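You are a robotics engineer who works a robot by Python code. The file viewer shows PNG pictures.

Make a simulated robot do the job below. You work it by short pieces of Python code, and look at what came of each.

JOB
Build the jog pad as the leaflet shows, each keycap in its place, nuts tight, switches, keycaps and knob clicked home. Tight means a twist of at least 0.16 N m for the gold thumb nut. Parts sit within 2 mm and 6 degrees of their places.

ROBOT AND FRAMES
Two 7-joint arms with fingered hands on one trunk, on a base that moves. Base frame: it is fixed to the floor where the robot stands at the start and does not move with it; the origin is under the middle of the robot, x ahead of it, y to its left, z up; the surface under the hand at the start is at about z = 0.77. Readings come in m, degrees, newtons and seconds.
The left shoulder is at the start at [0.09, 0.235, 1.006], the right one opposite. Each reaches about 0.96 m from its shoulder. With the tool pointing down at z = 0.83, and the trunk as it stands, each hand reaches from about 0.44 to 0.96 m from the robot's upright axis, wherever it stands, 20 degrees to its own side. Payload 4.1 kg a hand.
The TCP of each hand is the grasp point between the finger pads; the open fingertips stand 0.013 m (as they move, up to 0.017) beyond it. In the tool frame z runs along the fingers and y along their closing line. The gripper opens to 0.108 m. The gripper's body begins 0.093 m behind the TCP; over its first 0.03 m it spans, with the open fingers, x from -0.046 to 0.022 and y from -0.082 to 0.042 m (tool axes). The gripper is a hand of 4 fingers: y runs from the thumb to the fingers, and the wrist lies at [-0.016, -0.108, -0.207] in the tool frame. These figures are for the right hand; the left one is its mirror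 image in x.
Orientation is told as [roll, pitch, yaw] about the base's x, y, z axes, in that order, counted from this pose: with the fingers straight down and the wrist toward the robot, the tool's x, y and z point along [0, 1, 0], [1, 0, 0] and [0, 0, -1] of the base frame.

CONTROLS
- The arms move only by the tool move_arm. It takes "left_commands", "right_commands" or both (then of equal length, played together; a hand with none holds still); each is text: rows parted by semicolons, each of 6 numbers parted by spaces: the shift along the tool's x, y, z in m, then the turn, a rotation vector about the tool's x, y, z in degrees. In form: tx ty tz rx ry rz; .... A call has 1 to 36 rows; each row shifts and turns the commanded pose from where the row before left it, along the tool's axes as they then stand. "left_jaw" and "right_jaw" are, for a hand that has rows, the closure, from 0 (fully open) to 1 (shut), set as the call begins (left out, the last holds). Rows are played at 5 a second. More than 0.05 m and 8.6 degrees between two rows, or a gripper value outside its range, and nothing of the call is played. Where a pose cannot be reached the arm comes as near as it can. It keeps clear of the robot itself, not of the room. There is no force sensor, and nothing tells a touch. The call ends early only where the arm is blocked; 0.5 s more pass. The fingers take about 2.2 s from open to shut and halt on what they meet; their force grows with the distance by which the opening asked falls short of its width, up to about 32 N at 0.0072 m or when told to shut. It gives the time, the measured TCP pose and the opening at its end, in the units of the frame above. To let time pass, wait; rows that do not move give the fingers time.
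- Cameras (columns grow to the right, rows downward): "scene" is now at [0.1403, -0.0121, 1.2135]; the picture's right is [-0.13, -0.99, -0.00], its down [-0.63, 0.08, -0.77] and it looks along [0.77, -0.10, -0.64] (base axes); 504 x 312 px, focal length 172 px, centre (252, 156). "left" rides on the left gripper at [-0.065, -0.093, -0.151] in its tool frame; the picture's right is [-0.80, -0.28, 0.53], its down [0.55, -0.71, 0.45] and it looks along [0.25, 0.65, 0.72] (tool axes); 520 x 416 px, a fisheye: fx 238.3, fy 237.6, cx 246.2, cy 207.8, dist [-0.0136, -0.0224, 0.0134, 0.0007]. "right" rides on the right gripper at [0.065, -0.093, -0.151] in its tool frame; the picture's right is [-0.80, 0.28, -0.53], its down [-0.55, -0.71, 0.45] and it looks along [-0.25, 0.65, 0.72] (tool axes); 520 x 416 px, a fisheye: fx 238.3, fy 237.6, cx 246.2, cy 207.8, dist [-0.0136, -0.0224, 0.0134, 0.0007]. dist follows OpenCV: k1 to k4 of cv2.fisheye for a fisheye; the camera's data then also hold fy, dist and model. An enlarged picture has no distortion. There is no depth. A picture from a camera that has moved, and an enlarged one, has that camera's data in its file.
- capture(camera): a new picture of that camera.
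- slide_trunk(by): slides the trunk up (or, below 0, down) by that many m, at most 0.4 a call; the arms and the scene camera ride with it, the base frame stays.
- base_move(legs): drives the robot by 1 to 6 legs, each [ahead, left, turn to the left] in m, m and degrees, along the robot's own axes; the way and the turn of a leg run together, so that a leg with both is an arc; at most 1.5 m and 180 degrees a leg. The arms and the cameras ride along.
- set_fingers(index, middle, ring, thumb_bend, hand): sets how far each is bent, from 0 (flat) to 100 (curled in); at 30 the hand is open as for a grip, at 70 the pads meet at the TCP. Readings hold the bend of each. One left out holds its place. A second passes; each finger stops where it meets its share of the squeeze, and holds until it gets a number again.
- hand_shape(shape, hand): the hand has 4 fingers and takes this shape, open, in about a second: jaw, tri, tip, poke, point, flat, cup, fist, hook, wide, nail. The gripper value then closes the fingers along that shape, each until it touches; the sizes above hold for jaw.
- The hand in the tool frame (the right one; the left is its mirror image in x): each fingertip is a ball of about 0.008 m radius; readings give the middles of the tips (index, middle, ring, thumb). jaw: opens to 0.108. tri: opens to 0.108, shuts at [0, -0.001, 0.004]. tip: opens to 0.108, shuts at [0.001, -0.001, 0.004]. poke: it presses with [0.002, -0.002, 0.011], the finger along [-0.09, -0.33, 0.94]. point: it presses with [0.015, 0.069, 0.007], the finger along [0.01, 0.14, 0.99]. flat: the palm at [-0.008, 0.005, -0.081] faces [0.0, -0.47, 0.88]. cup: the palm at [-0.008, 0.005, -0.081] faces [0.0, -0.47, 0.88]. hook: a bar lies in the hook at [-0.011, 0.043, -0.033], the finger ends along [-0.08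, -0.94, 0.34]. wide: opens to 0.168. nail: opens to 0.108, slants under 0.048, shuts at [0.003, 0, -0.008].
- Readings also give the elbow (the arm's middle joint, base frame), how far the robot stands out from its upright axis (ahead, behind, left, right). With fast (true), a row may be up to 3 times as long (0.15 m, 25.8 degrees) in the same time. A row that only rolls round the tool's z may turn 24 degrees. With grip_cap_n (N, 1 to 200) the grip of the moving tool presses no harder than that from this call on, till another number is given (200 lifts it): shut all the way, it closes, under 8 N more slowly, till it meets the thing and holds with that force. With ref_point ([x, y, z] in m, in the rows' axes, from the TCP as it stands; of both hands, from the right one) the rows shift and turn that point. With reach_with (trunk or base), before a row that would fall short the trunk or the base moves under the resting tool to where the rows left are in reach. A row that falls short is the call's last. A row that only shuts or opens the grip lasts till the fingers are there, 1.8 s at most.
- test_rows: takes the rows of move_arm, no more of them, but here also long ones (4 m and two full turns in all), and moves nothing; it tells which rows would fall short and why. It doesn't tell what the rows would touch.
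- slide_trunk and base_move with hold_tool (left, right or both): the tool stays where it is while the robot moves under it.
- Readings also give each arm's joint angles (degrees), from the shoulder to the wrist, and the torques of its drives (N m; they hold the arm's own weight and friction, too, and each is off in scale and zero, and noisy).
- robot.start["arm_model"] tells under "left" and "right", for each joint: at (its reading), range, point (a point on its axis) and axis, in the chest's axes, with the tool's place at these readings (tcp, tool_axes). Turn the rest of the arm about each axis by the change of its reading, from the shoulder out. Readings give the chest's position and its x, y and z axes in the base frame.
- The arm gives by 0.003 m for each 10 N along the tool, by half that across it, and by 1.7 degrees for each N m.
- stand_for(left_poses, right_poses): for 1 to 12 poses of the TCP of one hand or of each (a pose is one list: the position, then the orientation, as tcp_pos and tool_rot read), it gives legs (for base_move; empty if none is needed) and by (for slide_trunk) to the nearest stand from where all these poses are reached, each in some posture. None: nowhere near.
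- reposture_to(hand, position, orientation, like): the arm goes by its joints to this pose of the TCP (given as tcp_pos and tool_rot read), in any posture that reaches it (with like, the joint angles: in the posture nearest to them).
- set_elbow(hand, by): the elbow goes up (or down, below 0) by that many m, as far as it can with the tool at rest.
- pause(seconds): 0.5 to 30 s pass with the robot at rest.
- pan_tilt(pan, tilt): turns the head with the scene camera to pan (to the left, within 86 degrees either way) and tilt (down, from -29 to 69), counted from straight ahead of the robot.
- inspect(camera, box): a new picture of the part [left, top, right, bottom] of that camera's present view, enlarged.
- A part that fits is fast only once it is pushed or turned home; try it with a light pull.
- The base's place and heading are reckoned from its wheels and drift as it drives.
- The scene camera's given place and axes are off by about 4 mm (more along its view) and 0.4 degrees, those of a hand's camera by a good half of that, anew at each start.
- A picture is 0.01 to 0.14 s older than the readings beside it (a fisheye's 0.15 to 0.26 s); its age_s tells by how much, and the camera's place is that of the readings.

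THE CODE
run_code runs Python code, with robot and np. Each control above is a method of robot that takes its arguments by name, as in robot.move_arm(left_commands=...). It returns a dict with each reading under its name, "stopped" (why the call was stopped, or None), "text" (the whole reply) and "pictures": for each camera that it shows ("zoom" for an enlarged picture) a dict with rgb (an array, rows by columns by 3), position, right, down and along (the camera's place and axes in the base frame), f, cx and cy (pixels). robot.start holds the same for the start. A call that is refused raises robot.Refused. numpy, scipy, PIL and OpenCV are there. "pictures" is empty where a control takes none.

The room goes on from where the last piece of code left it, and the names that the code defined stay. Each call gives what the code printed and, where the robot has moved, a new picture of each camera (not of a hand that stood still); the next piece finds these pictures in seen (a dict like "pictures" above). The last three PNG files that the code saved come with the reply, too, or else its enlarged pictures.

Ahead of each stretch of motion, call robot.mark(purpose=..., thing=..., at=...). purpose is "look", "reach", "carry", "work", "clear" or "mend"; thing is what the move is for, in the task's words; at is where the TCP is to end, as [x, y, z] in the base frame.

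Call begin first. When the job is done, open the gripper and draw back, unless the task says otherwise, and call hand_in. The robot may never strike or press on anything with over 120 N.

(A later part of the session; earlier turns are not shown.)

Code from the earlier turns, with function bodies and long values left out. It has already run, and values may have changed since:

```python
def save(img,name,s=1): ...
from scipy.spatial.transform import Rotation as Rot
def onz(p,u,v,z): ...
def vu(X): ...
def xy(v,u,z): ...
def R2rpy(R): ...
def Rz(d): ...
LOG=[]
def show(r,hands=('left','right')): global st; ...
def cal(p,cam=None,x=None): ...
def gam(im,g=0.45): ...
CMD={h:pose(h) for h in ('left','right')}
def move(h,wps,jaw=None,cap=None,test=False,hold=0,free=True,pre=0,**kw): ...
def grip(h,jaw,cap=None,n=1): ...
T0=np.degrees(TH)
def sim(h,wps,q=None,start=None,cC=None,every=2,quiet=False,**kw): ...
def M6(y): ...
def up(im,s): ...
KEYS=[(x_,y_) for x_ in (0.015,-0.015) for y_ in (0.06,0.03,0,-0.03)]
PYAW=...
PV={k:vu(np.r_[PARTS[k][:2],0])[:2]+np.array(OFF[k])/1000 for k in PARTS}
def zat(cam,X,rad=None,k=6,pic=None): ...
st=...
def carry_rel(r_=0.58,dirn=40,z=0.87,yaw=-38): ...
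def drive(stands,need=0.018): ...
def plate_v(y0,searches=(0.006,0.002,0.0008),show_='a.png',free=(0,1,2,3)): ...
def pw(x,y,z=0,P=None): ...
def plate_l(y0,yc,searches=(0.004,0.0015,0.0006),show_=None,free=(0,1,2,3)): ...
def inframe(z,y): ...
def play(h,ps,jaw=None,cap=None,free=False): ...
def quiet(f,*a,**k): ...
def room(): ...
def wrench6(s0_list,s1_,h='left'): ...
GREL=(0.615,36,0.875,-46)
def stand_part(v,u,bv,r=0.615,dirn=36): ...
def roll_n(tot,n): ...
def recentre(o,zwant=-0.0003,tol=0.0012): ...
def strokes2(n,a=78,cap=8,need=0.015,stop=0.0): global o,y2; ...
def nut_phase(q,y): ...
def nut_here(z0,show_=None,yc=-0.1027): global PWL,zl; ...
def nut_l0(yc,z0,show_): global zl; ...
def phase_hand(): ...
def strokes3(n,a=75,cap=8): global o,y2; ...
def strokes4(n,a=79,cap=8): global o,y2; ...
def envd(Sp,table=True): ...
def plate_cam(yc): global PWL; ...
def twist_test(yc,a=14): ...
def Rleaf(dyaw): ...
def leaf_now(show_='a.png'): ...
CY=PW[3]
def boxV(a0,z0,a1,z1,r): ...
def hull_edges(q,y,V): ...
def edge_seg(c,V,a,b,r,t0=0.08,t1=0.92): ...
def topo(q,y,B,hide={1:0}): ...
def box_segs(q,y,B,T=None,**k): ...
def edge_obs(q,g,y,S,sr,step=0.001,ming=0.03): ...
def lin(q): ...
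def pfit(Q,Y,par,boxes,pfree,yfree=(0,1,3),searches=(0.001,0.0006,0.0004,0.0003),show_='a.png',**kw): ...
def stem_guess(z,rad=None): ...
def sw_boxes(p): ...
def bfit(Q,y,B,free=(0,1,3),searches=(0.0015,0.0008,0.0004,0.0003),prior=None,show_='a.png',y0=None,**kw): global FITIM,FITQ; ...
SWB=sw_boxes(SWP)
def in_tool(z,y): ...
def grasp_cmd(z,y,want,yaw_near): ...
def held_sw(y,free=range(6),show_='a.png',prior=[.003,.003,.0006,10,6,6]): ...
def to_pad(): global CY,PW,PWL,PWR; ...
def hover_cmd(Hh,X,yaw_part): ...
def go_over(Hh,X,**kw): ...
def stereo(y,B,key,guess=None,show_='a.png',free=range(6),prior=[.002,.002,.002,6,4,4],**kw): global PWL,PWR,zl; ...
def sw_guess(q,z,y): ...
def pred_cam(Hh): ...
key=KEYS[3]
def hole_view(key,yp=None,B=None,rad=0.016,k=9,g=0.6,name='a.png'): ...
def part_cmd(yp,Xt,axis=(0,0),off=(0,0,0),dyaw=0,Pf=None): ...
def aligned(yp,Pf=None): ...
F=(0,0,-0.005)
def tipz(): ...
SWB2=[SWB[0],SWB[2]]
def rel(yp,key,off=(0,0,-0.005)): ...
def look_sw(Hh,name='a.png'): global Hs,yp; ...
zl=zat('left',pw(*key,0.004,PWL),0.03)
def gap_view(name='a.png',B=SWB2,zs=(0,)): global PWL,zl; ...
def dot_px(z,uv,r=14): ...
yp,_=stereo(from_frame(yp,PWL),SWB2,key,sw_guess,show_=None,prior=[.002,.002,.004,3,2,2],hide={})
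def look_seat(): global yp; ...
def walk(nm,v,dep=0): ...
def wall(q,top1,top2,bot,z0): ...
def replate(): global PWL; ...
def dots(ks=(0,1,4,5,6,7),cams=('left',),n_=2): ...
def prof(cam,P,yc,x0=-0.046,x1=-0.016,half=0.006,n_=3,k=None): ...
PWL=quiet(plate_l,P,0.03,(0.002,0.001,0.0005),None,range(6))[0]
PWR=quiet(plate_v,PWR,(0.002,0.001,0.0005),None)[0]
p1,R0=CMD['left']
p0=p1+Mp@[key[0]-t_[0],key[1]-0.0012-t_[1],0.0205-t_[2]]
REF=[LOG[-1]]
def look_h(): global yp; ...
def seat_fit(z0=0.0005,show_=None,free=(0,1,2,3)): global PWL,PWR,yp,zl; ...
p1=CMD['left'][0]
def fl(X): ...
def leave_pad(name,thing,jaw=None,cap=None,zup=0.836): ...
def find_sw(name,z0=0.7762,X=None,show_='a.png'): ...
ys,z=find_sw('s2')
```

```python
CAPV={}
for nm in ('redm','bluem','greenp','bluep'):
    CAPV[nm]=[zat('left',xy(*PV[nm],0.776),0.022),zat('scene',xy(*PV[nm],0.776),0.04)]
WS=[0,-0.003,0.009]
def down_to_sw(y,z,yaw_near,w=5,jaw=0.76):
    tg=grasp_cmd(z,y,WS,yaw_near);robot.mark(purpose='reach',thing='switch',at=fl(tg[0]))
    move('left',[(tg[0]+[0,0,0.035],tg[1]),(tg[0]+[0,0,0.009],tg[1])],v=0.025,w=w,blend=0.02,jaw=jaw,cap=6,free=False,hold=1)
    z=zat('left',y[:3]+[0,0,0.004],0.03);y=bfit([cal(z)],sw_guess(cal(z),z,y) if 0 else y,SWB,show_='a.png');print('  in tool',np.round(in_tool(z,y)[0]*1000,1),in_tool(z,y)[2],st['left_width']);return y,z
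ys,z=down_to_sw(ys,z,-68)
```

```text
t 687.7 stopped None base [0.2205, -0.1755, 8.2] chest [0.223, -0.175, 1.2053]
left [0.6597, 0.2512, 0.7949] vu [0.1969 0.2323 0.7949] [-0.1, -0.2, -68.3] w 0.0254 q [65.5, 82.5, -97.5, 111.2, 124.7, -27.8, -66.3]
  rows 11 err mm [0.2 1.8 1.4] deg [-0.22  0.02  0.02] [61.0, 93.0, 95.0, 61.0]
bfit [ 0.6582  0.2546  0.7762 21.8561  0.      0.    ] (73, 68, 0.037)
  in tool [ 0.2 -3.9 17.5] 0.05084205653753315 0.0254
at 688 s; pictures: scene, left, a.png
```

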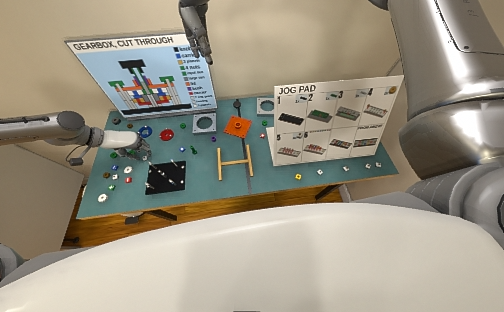

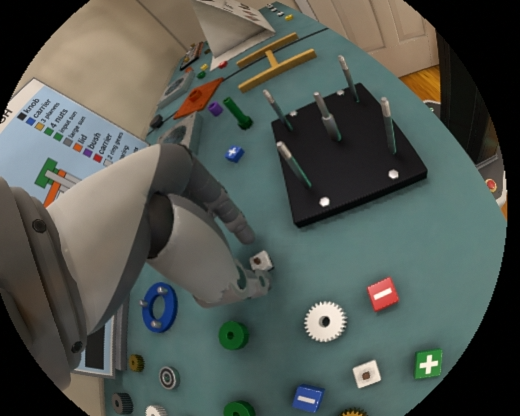

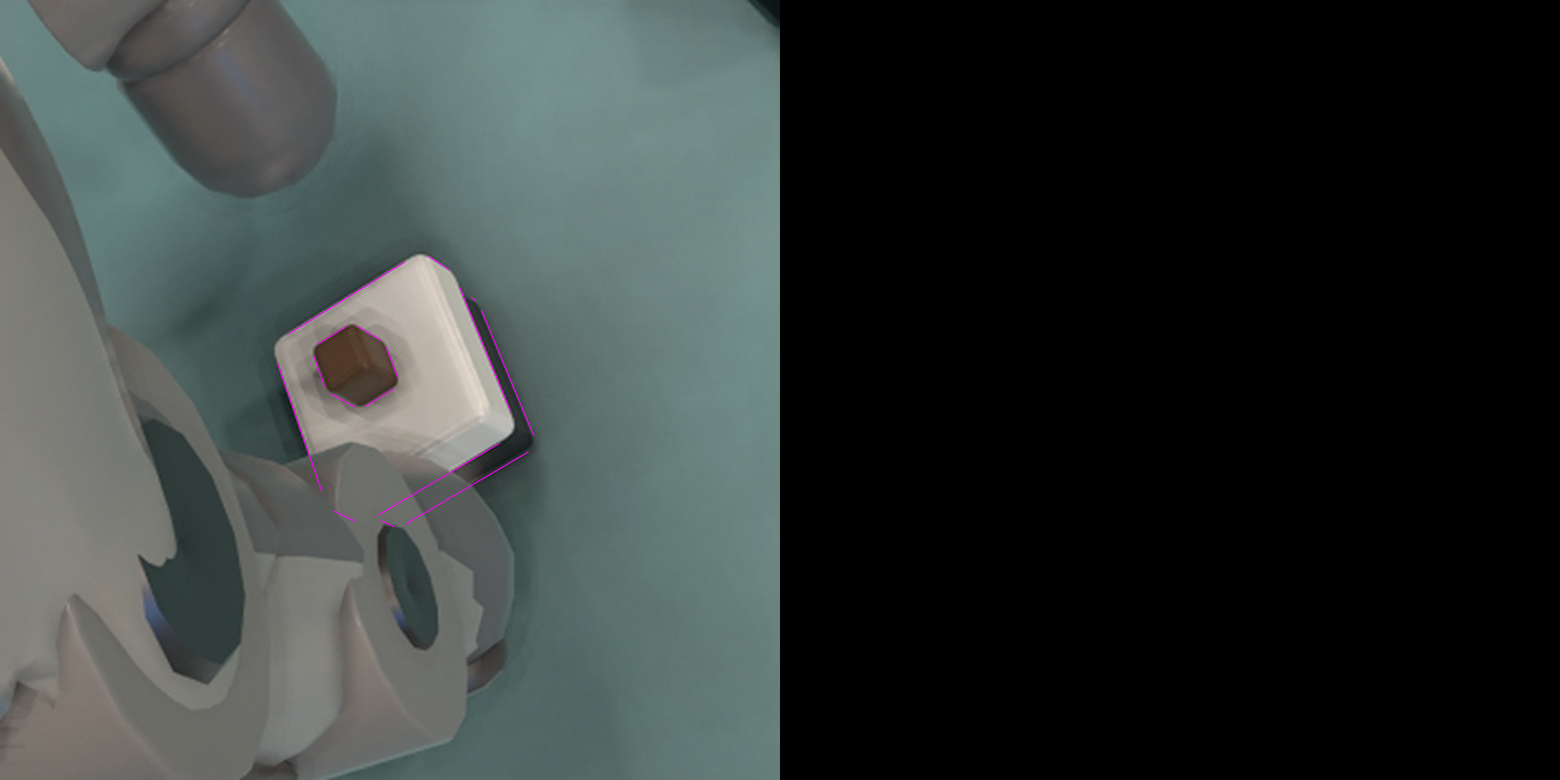

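```python
def grip_sw(y,z):
    y=bfit([cal(z)],y,SWB,free=(0,1,2,3),prior=[.003,.003,.001,5,1,1],searches=(0.0006,0.0004,0.0003),show_=None)
    tg=grasp_cmd(z,y,WS,R2rpy(CMD['left'][1])[2]);p0,R0=CMD['left']
    play('left',[(p0+(tg[0]-p0)*s_,tg[1]) for s_ in (0.45,0.8,1,1)])
    grip('left',1.0,5);return held_sw(y)
ys,Hs,z=grip_sw(ys,z)
```

```text
bfit [ 0.6586  0.2543  0.7755 21.7786  0.      0.    ] (77, 74, 0.019)
t 688.9 stopped None base [0.2205, -0.1755, 8.2] chest [0.223, -0.1753, 1.2065]
left [0.6602, 0.2508, 0.7843] vu [0.1974 0.2319 0.7843] [-0.1, -0.2, -68.3] w 0.0254 q [65.4, 81.3, -98.6, 109.9, 125.8, -26.9, -67.9]
  rows 4 err mm [0.4 0.8 0. ] deg [-0.22  0.02  0.05] [61.0, 93.0, 95.0, 61.0]
t 690.2 stopped None base [0.2205, -0.1755, 8.2] chest [0.223, -0.1752, 1.2065]
left [0.66, 0.2511, 0.7841] vu [0.1972 0.2322 0.7841] [-0.1, -0.2, -68.3] w 0.0128 q [65.3, 81.3, -98.6, 109.8, 125.9, -26.9, -67.9]
   [65.0, 95.0, 97.0, 66.0] [[-0.0015, 0.0142, 0.0038], [0.0083, -0.0047, -0.0549], [0.0264, -0.0069, -0.0625], [-0.0002, -0.0128, 0.003]]
bfit [ 0.6592  0.2525  0.7767 21.4436 -0.0335  0.1982] (65, 55, 0.013)
  in tool [-0.9 -0.5  8. ] yaw -0.2 axis in tool [-0.2  0.3]
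at 690 s; pictures: scene, left, a.png
```

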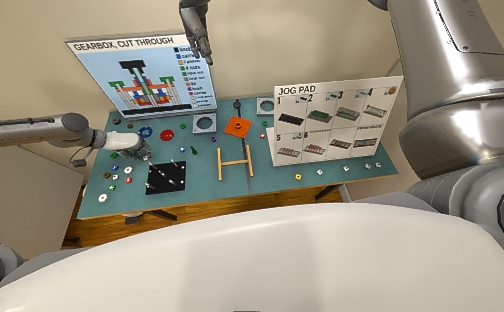

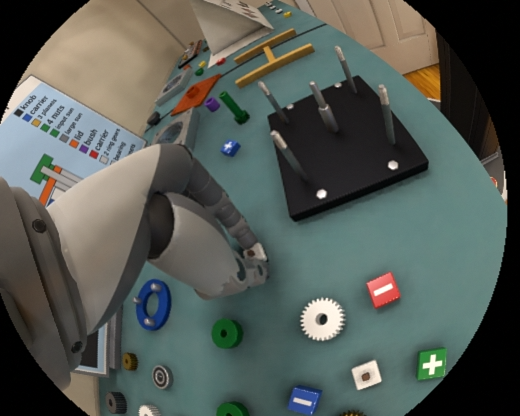

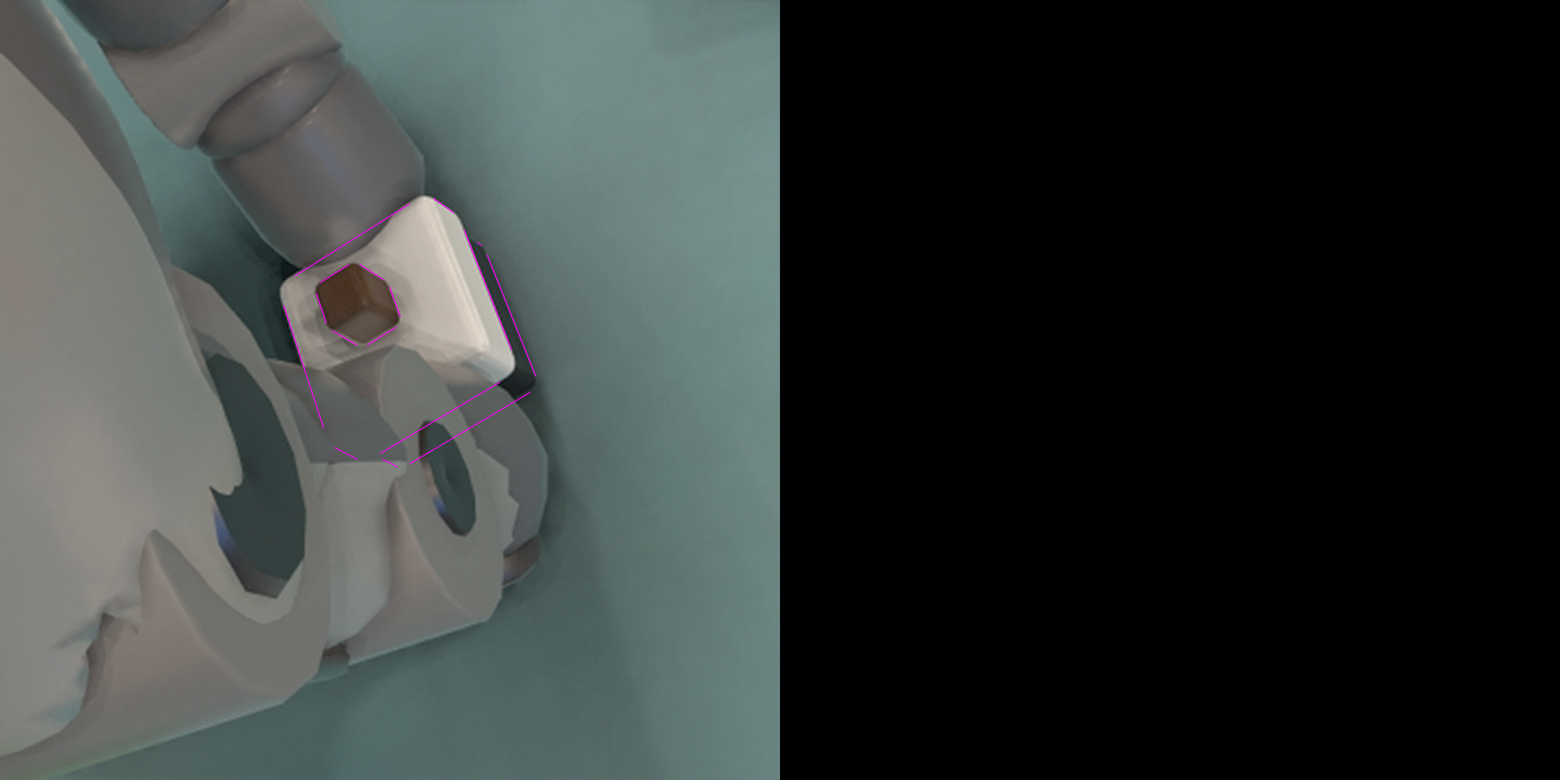

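```python
def lift_carry(thing,key,w=5):
    robot.mark(purpose='carry',thing=thing,at=fl(pw(*key,0.012)))
    p,R=CMD['left'];wp=[(p+[0,0,0.02],R),carry_rel(*GREL)];sim('left',wp,v=0.03,w=w,quiet=True);move('left',wp,v=0.03,w=w,free=False)
def tiltR(axis,yaw):
    t=np.r_[np.tan(np.radians(axis)),1];t=Rz(yaw)@t/np.linalg.norm(t);return Rot.from_rotvec(np.cross([0,0,1.],t)).as_matrix()
def over(Hh,Xp,axis=(0,0),up_=0.028,yaw=None):
    X=pw(*Xp);_,R=hover_cmd(Hh,X,CY if yaw is None else yaw);R=tiltR(axis,CY)@R;tg=(X-R@Hh[0],R);w=[(tg[0]+[0,0,up_],R),tg]
    sim('left',w,v=0.04,w=6,blend=0.02,quiet=True);move('left',w,v=0.04,w=6,blend=0.02,free=False,hold=1);print(room())
def look_held(Hh,name='a.png',B=None):
    global yp,Hs
    yp,Hs=stereo(pred_cam(Hh),SWB2,key,sw_guess,show_=None,prior=[.002,.002,.002,2,0.7,0.7],hide={});rel(yp,key)
    hole_view(key,yp,SWB,name=name);print('  F',np.round(wrench6(REF,st)[0][:3],1),'tips',tipz().tolist())
ki=7;key=KEYS[ki];H0=Hs
lift_carry('switch',key);to_pad()
over(H0,[key[0]-0.0005,key[1]-0.0005,0.0105],(2.5,2.5));REF=[LOG[-1]]
look_held(H0)
```

```text
rows 9 worst (0.142, 'table', 1, 0) end [  76   94 -114  128   58  -14   20] 
t 692.5 stopped None base [0.2206, -0.1755, 8.2] chest [0.2231, -0.1748, 1.1973]
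left [0.6619, 0.2555, 0.8764] vu [0.1995 0.2364 0.8764] [0.0, 0.2, -37.8] w 0.0127 q [77.0, 94.9, -112.6, 128.6, 63.1, -14.6, 16.1]
  rows 9 err mm [0.5 2.2 1.4] deg [0.12 0.16 0.  ] [65.0, 100.0, 100.0, 66.0]
base clearance {'left': (0.039, 'chart', 0, 0.5), 'right': (0.065, 'leaf', 0, 0.7)}
t 696.0 stopped None base [0.2739, -0.2372, -46.6] chest [0.2786, -0.2371, 1.1976]
left [0.8824, -0.3466, 0.8752] vu [ 0.3575 -0.385   0.8752] [0.1, 0.1, -92.8] w 0.0127 q [77.0, 94.9, -112.6, 128.6, 63.2, -14.6, 16.0]
efit [ 0.9474 -0.5622  0.7885  8.4493  0.      0.    ] n 352 inl 346 med 0.073
rows 10 worst (0.042, 'leaf', 2, 0) end [  71   58 -100   93   58  -18   40] 
t 698.7 stopped None base [0.2738, -0.2372, -46.6] chest [0.2782, -0.2378, 1.1987]
left [0.9386, -0.5947, 0.8045] vu [ 0.3881 -0.6376  0.8045] [-2.5, -2.8, -81.1] w 0.0126 q [70.0, 58.3, -98.7, 92.4, 57.8, -18.0, 39.2]
  rows 11 err mm [ 0.7 -0.1 -1.9] deg [-0.02 -0.2   0.15] [65.0, 100.0, 100.0, 66.0]
(0.049, 'back')
018] n 179 inl 179 med 0.019 |    ] n 287 inl 248 med 0.101
bfit [-0.0152 -0.0317  0.0111 -0.4213  1.0429 -2.1053] (103, 80, 0.079)
  rel key mm [-0.22 -1.7  11.06] yaw -0.4 axis [1.1 2.1] | in tool [-0.1 -0.1  8.9] | mono [-0.5  -1.31 11.88]
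  foot rel key [-0.32 -1.88  6.06]
  F [0. 0. 0.] tips [[-16.2, -45.7, 16.9], [-15.1, -18.7, 16.4]]
at 699 s; pictures: scene, right, left, a.png
```

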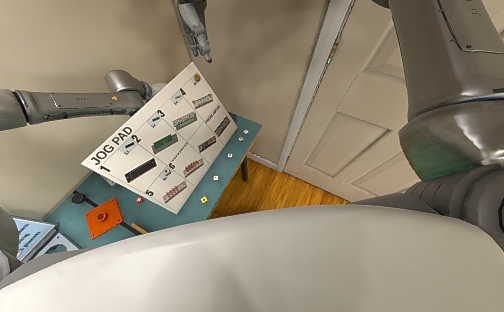

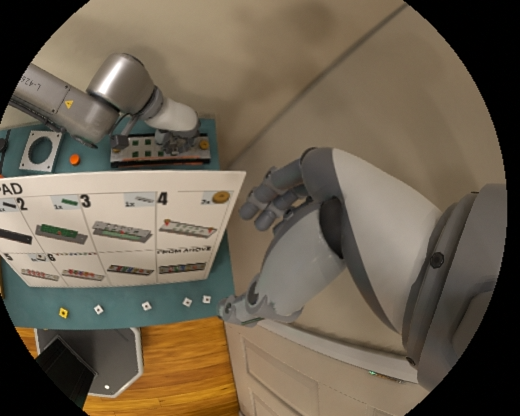

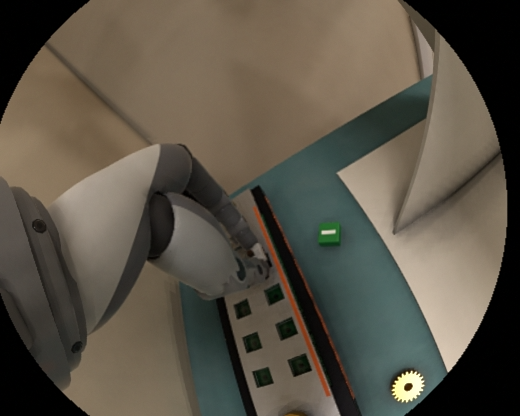

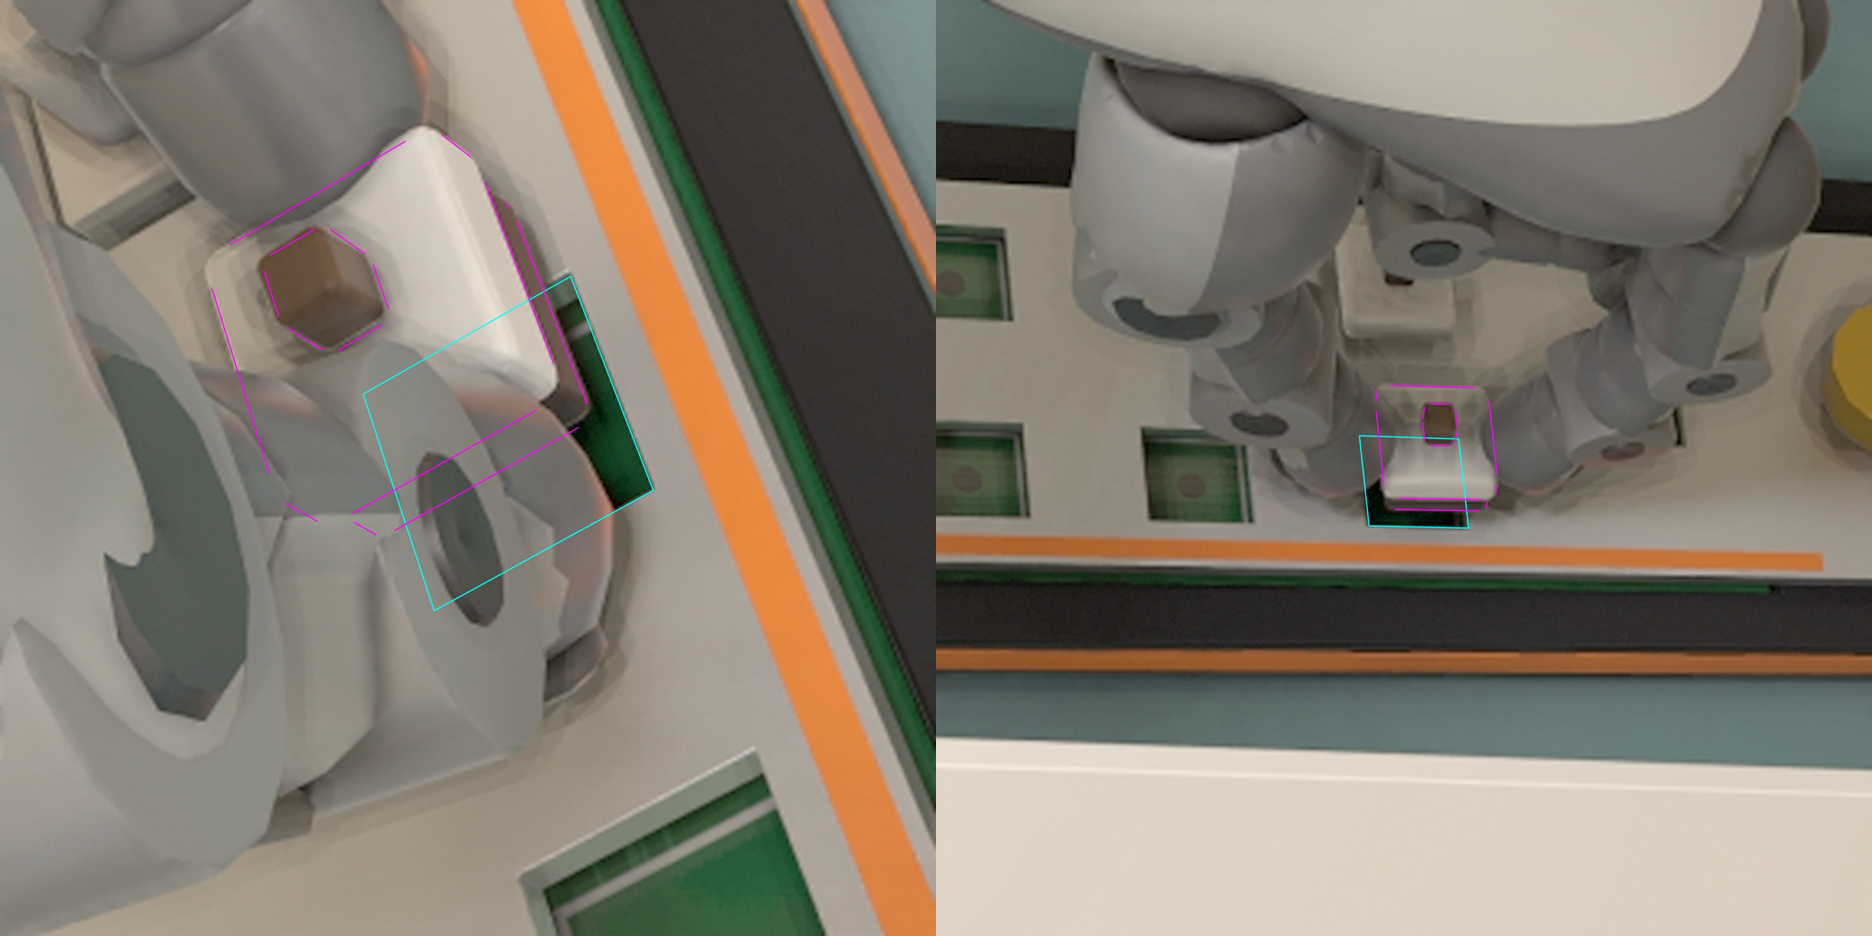

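```python
def go_foot(seq,dyaw=True,off=(0,0,-0.005)):
    """rows that take the foot's middle through the given offsets (mm) from the key, the lean kept"""
    X0=yp[:3]+M6(yp)@off;p0,R0=CMD['left'];dy=-((yp[3]+45)%90-45) if dyaw else 0;R=Rz(dy)@R0 if abs(dy)>0.3 else R0
    return play('left',[(p0+M6(PWL)@(np.r_[key,0]+np.array(d)/1000-X0),R) for d in seq])
H0=Hs
go_foot([(-0.55,-0.9,4),(-0.6,-0.6,2),(-0.6,-0.6,0.9),(-0.6,-0.6,0.9)])
look_held(H0)
```

```text
t 700.0 stopped None base [0.2739, -0.2372, -46.6] chest [0.2782, -0.2377, 1.1987]
left [0.9375, -0.5927, 0.802] vu [ 0.3872 -0.6355  0.802 ] [-2.8, -2.8, -80.6] w 0.0126 q [68.9, 58.3, -97.9, 92.4, 56.3, -18.4, 40.2]
  rows 4 err mm [0.  0.6 0.7] deg [-0.07  0.1   0.21] [65.0, 100.0, 100.0, 66.0]
234] n 174 inl 174 med 0.018 |    ] n 276 inl 259 med 0.093
bfit [-0.0152 -0.0294  0.007   0.4759  1.748  -2.4043] (100, 67, 0.058)
  rel key mm [-0.18  0.58  6.96] yaw 0.5 axis [1.7 2.4] | in tool [-0.3 -0.2  8.5] | mono [-0.15  0.45  6.87]
  foot rel key [-0.33  0.36  1.96]
  F [-0.3 -1.  -0.3] tips [[-15.9, -43.6, 12.3], [-15.0, -16.6, 11.8]]
at 700 s; pictures: scene, left, a.png
```

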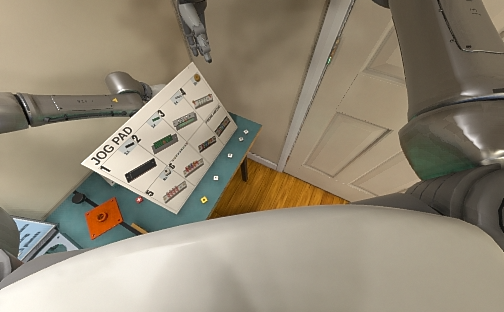

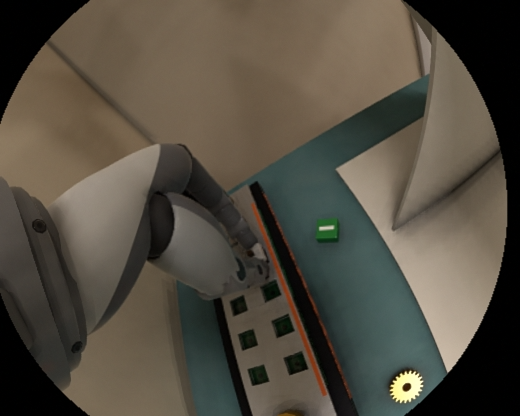

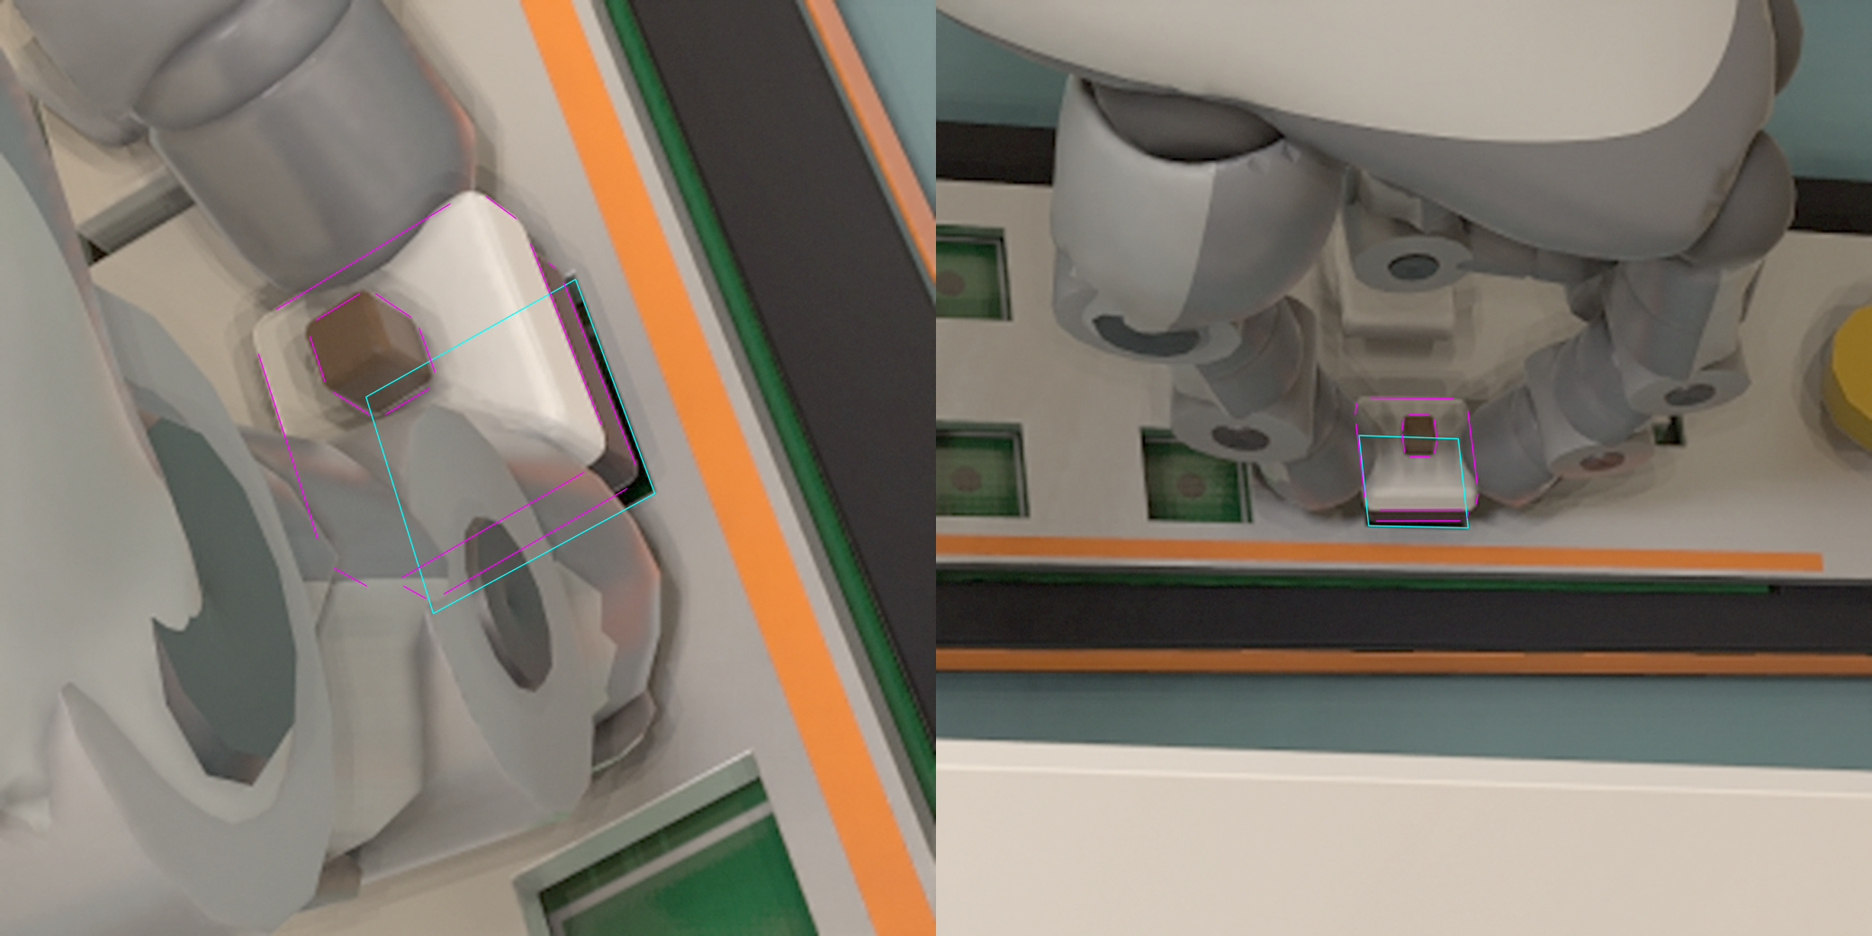

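```python
H0=Hs
go_foot([(-0.5,-0.35,1.0),(-0.5,-0.4,0),(-0.45,-0.35,-0.4),(-0.1,0,-0.6),(0.25,0.3,-0.9),(0.3,0.35,-1.4),(0.3,0.35,-1.4)],dyaw=False)
look_held(H0)
```

```text
t 701.9 stopped None base [0.2738, -0.2372, -46.6] chest [0.2773, -0.2375, 1.1986]
left [0.9386, -0.5943, 0.7992] vu [ 0.3882 -0.6372  0.7992] [-2.9, -2.7, -80.6] w 0.0133 q [69.0, 57.9, -98.2, 91.8, 57.1, -18.0, 39.7]
  rows 7 err mm [ 0.5 -1.   1.3] deg [0.01 0.21 0.21] [65.0, 100.0, 100.0, 66.0]
438] n 173 inl 173 med 0.027 |    ] n 281 inl 259 med 0.092
bfit [-0.0147 -0.0302  0.0053  0.5393  2.2457 -1.0495] (98, 66, 0.062)
  rel key mm [ 0.29 -0.23  5.26] yaw 0.5 axis [2.2 1.1] | in tool [-0.4 -0.2  8.1] | mono [ 0.34 -0.41  5.08]
  foot rel key [ 0.09 -0.32  0.27]
  F [1.8 1.  5.4] tips [[-15.3, -44.4, 10.3], [-14.5, -17.4, 9.8]]
at 702 s; pictures: scene, a.png
```

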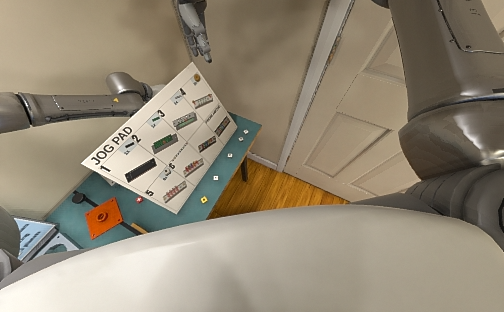

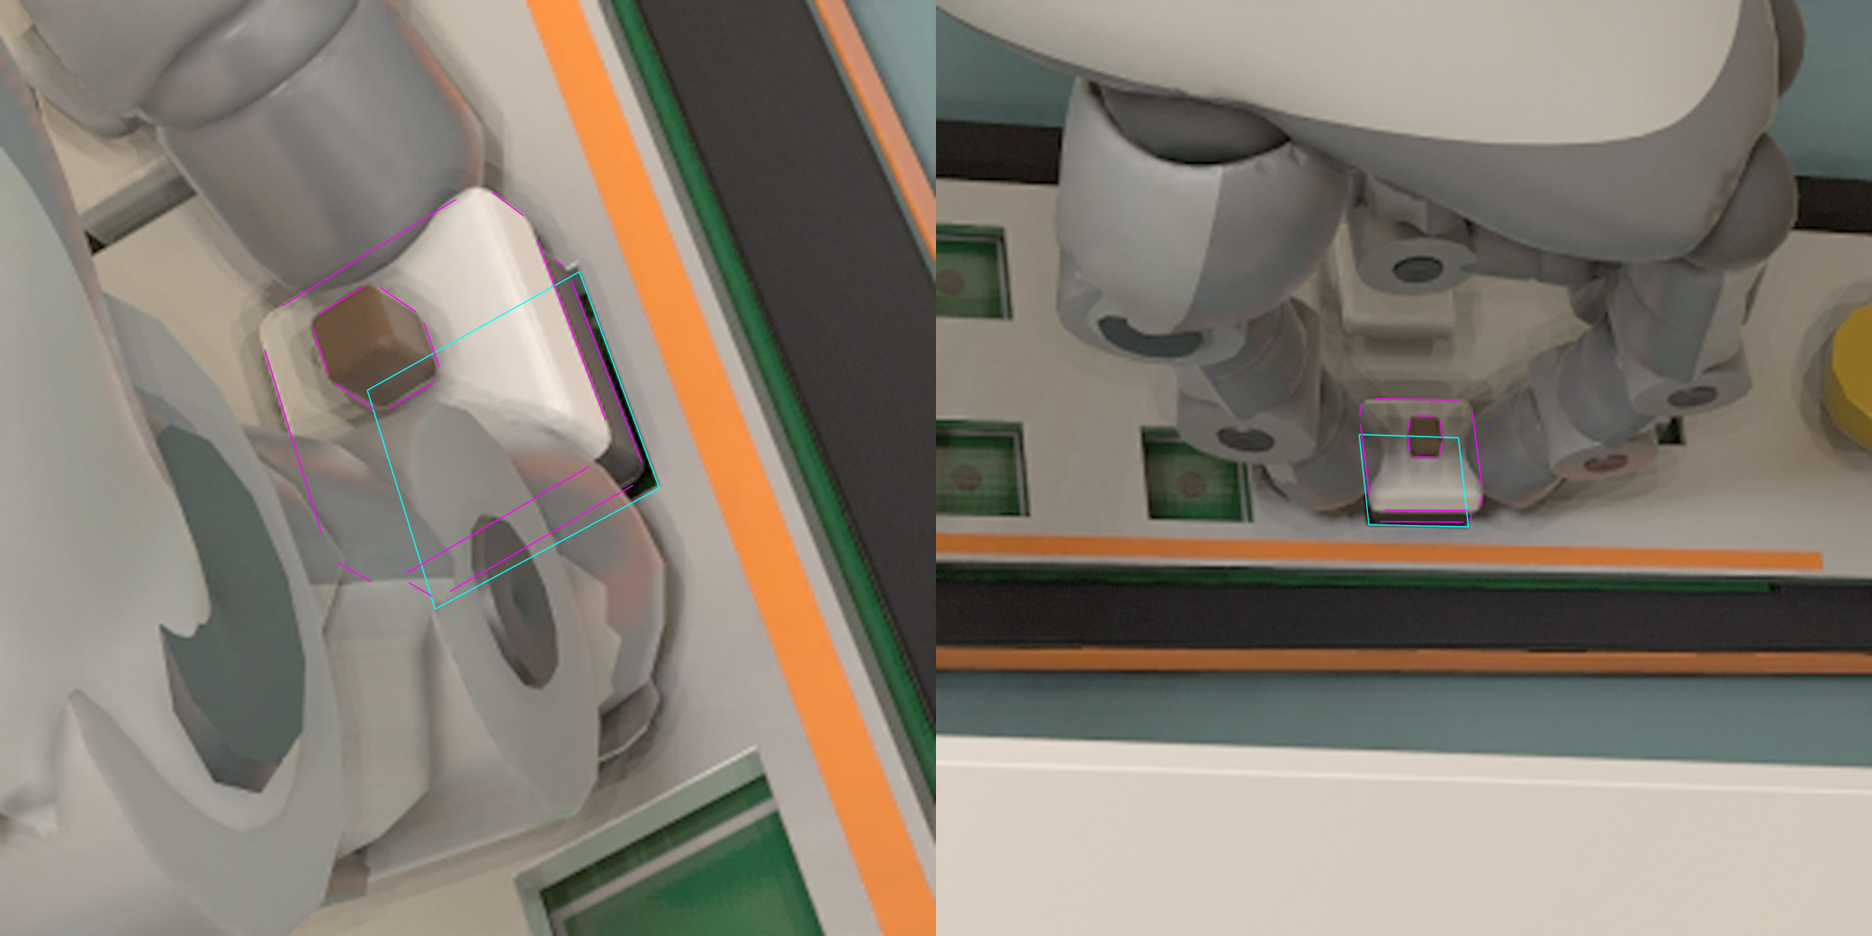

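```python
def nudge(ds):
    p0,R0=CMD['left'];return play('left',[(p0+M6(PWL)@(np.array(d)/1000),R0) for d in ds])
H0=Hs
nudge([(-0.4,0.1,0.7),(-0.7,0.3,1.1),(-0.8,0.6,1.1),(-0.8,0.7,0.8),(-0.8,0.7,0.8)])
look_held(H0)
```

```text
t 703.4 stopped None base [0.2739, -0.2372, -46.6] chest [0.2778, -0.2378, 1.1985]
left [0.9391, -0.5922, 0.8001] vu [ 0.3889 -0.6351  0.8001] [-2.7, -2.8, -80.7] w 0.0126 q [68.7, 58.2, -97.9, 92.1, 56.5, -18.2, 40.0]
  rows 5 err mm [1.9 0.5 1.4] deg [-0.05  0.    0.12] [64.0, 100.0, 100.0, 66.0]
933] n 165 inl 165 med 0.029 |     ] n 281 inl 258 med 0.09
bfit [-0.0147 -0.0295  0.0049  1.2678  1.9502 -0.0147] (97, 80, 0.053)
  rel key mm [0.28 0.55 4.95] yaw 1.3 axis [1.9 0.1] | in tool [-0.3 -0.1  8.4] | mono [0.23 0.66 5.16]
  foot rel key [ 0.11  0.54 -0.05]
  F [-0.2 -1.5  2.8] tips [[-14.4, -43.9, 9.5], [-14.5, -16.5, 9.8]]
at 703 s; pictures: scene, a.png
```

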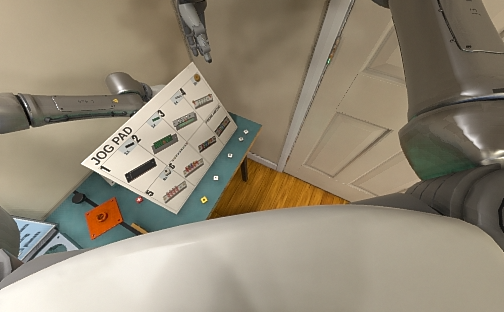

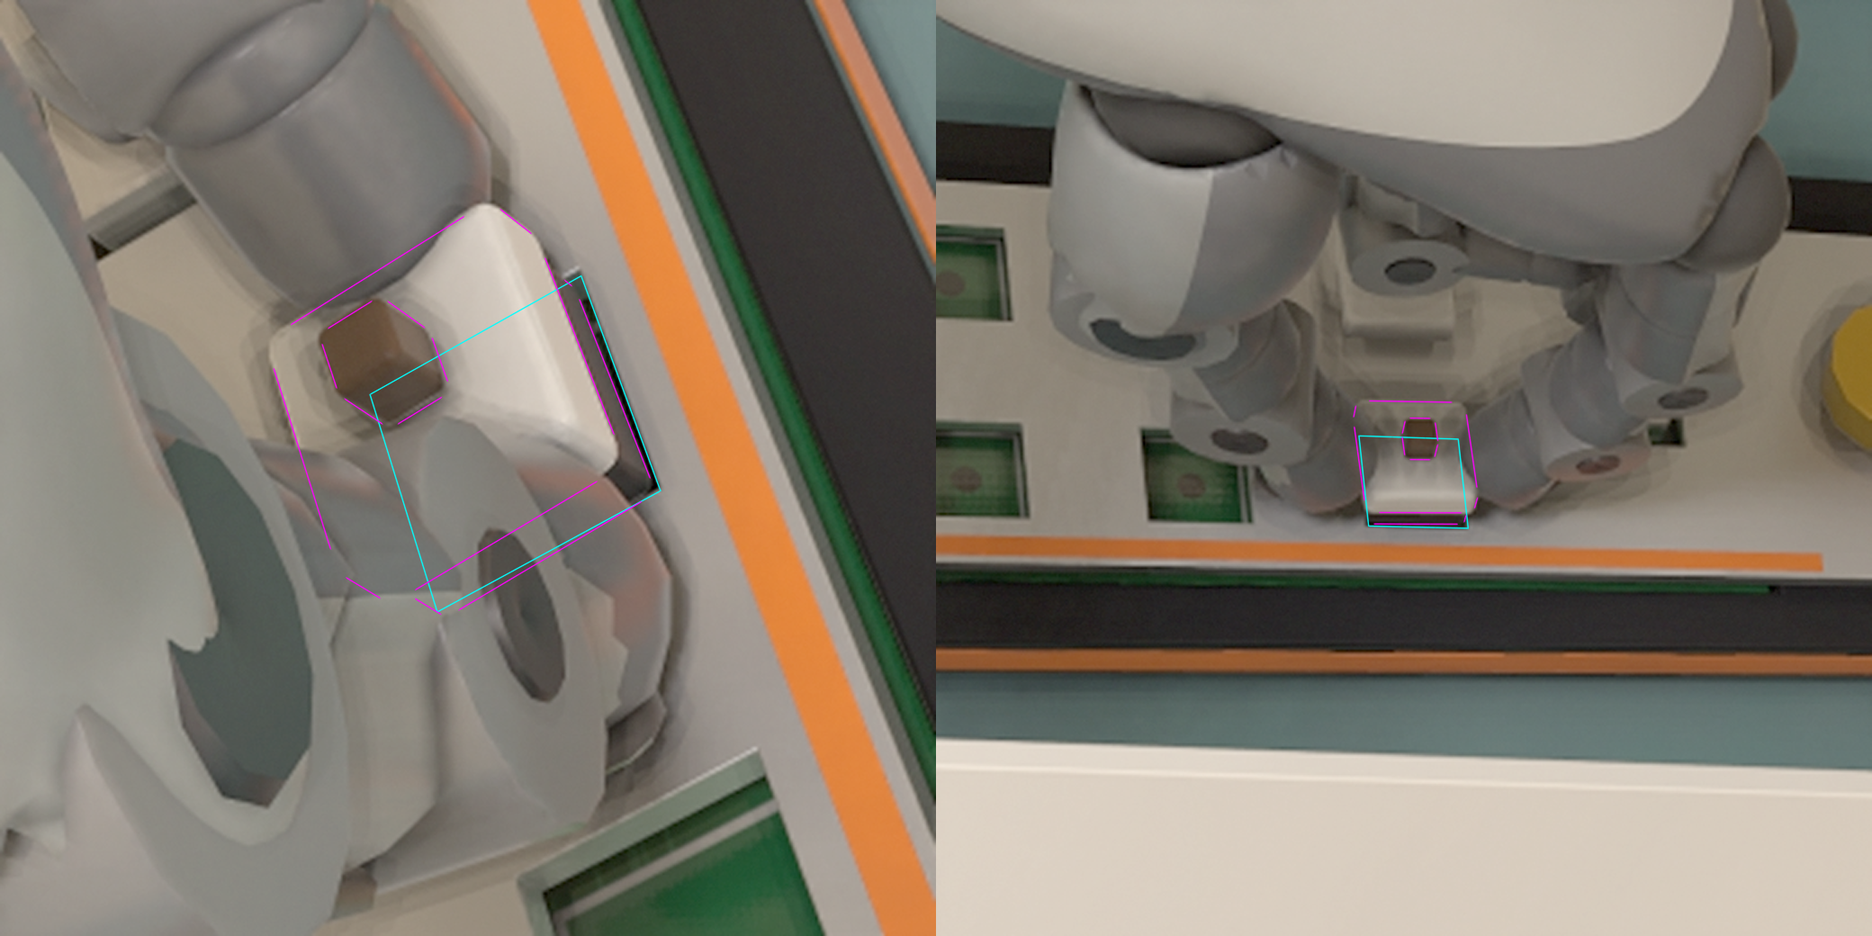

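```python
H0=Hs;p0,R0=CMD['left'];R1=Rz(-1.1)@R0
play('left',[(p0+M6(PWL)@(np.array(d)/1000),R1) for d in [(-0.2,-0.4,0.8),(-0.5,-0.9,0.9),(-0.5,-0.9,0.4),(-0.5,-0.9,0.4)]])
look_held(H0)
```

```text
t 704.7 stopped None base [0.2738, -0.2372, -46.6] chest [0.2776, -0.2376, 1.1986]
left [0.9387, -0.5927, 0.8003] vu [ 0.3884 -0.6356  0.8003] [-2.9, -2.7, -81.6] w 0.0123 q [69.8, 58.0, -99.3, 91.8, 58.8, -17.1, 38.0]
  rows 4 err mm [1.9 0.9 1.2] deg [0.02 0.21 0.31] [65.0, 100.0, 100.0, 66.0]
941] n 169 inl 169 med 0.033 |    ] n 282 inl 254 med 0.089
bfit [-0.0152 -0.0292  0.0049 -0.8465  1.1075 -0.5317] (102, 73, 0.071)
  rel key mm [-0.17  0.77  4.91] yaw -0.8 axis [1.1 0.5] | in tool [-0.2 -0.6  8.7] | mono [-0.24  0.67  5.08]
  foot rel key [-0.26  0.73 -0.08]
  F [0.8 0.8 4. ] tips [[-16.5, -44.2, 9.6], [-14.9, -16.8, 10.0]]
at 705 s; pictures: scene, a.png
```

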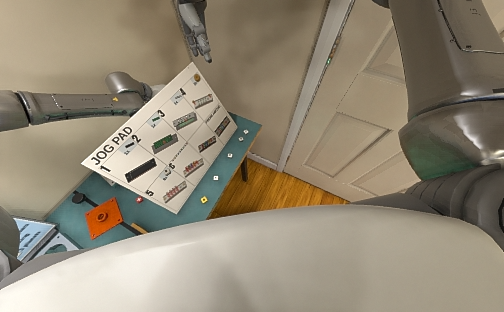

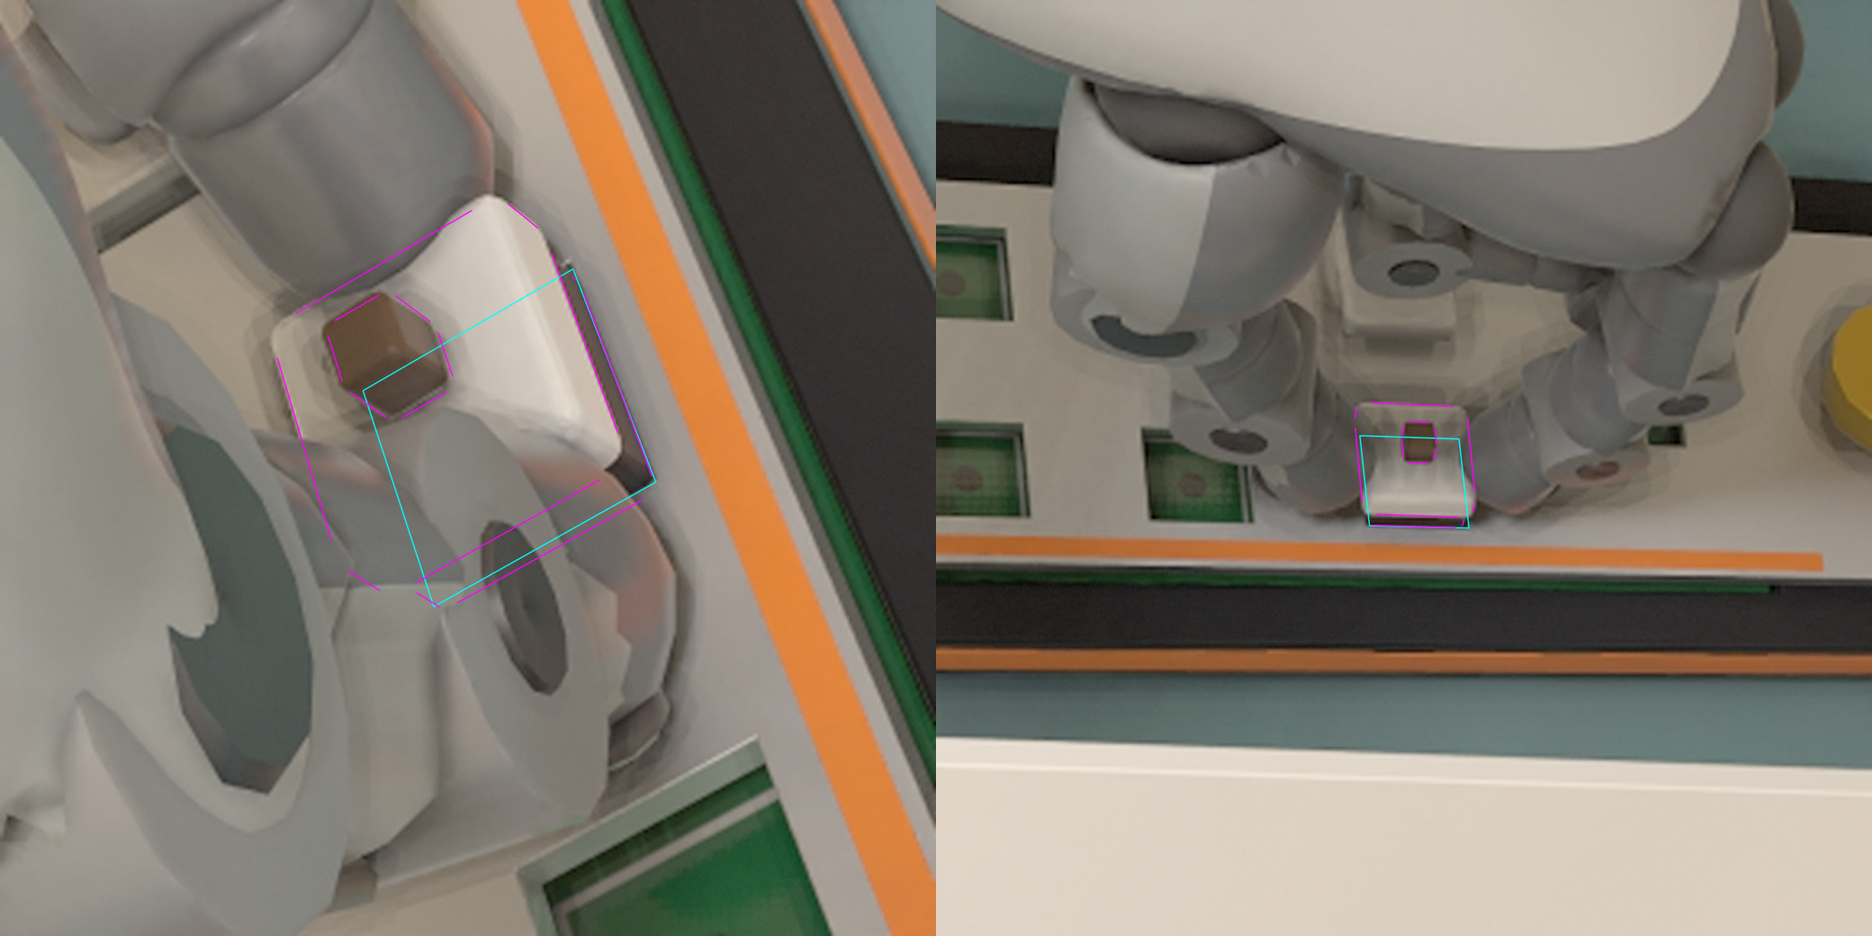

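```python
H0=Hs;ym=yp.copy();ym[2]-=0.0018;ym[1]-=0.0003
a0=np.degrees(M6(ym)[:2,2]);a1=np.array([5.5,3.0])
ps=[part_cmd(ym,np.r_[key,0]+np.array(d)/1000,a0+(a1-a0)*s_,F,0.4) for d,s_ in [((-0.3,0.4,0.8),0.1),((-0.7,-0.3,1.8),0.5),((-1,-0.9,1.8),0.9),((-1,-1,1.5),1),((-1,-1,1.5),1)]]
play('left',ps);REF=[LOG[-1]];look_held(H0)
```

```text
t 706.9 stopped None base [0.2739, -0.2372, -46.6] chest [0.2785, -0.2372, 1.1986]
left [0.9373, -0.5946, 0.802] vu [ 0.3869 -0.6373  0.802 ] [-7.6, -5.2, -81.1] w 0.012 q [71.9, 58.3, -102.7, 90.8, 68.7, -10.3, 32.7]
  rows 5 err mm [-0.2 -0.3 -0.4] deg [-0.05 -0.06  0.11] [65.0, 100.0, 100.0, 66.0]
243] n 162 inl 162 med 0.026 |    ] n 308 inl 276 med 0.091
bfit [-0.0164 -0.0304  0.0064 -1.0419  6.1603 -4.6199] (100, 72, 0.065)
  rel key mm [-1.39 -0.41  6.42] yaw -1.0 axis [6.2 4.5] | in tool [-0.1 -0.7  9. ] | mono [-1.53 -0.21  6.94]
  foot rel key [-1.93 -0.8   1.47]
  F [0. 0. 0.] tips [[-17.3, -45.3, 12.2], [-14.9, -16.8, 11.1]]
at 707 s; pictures: scene, left, a.png
```

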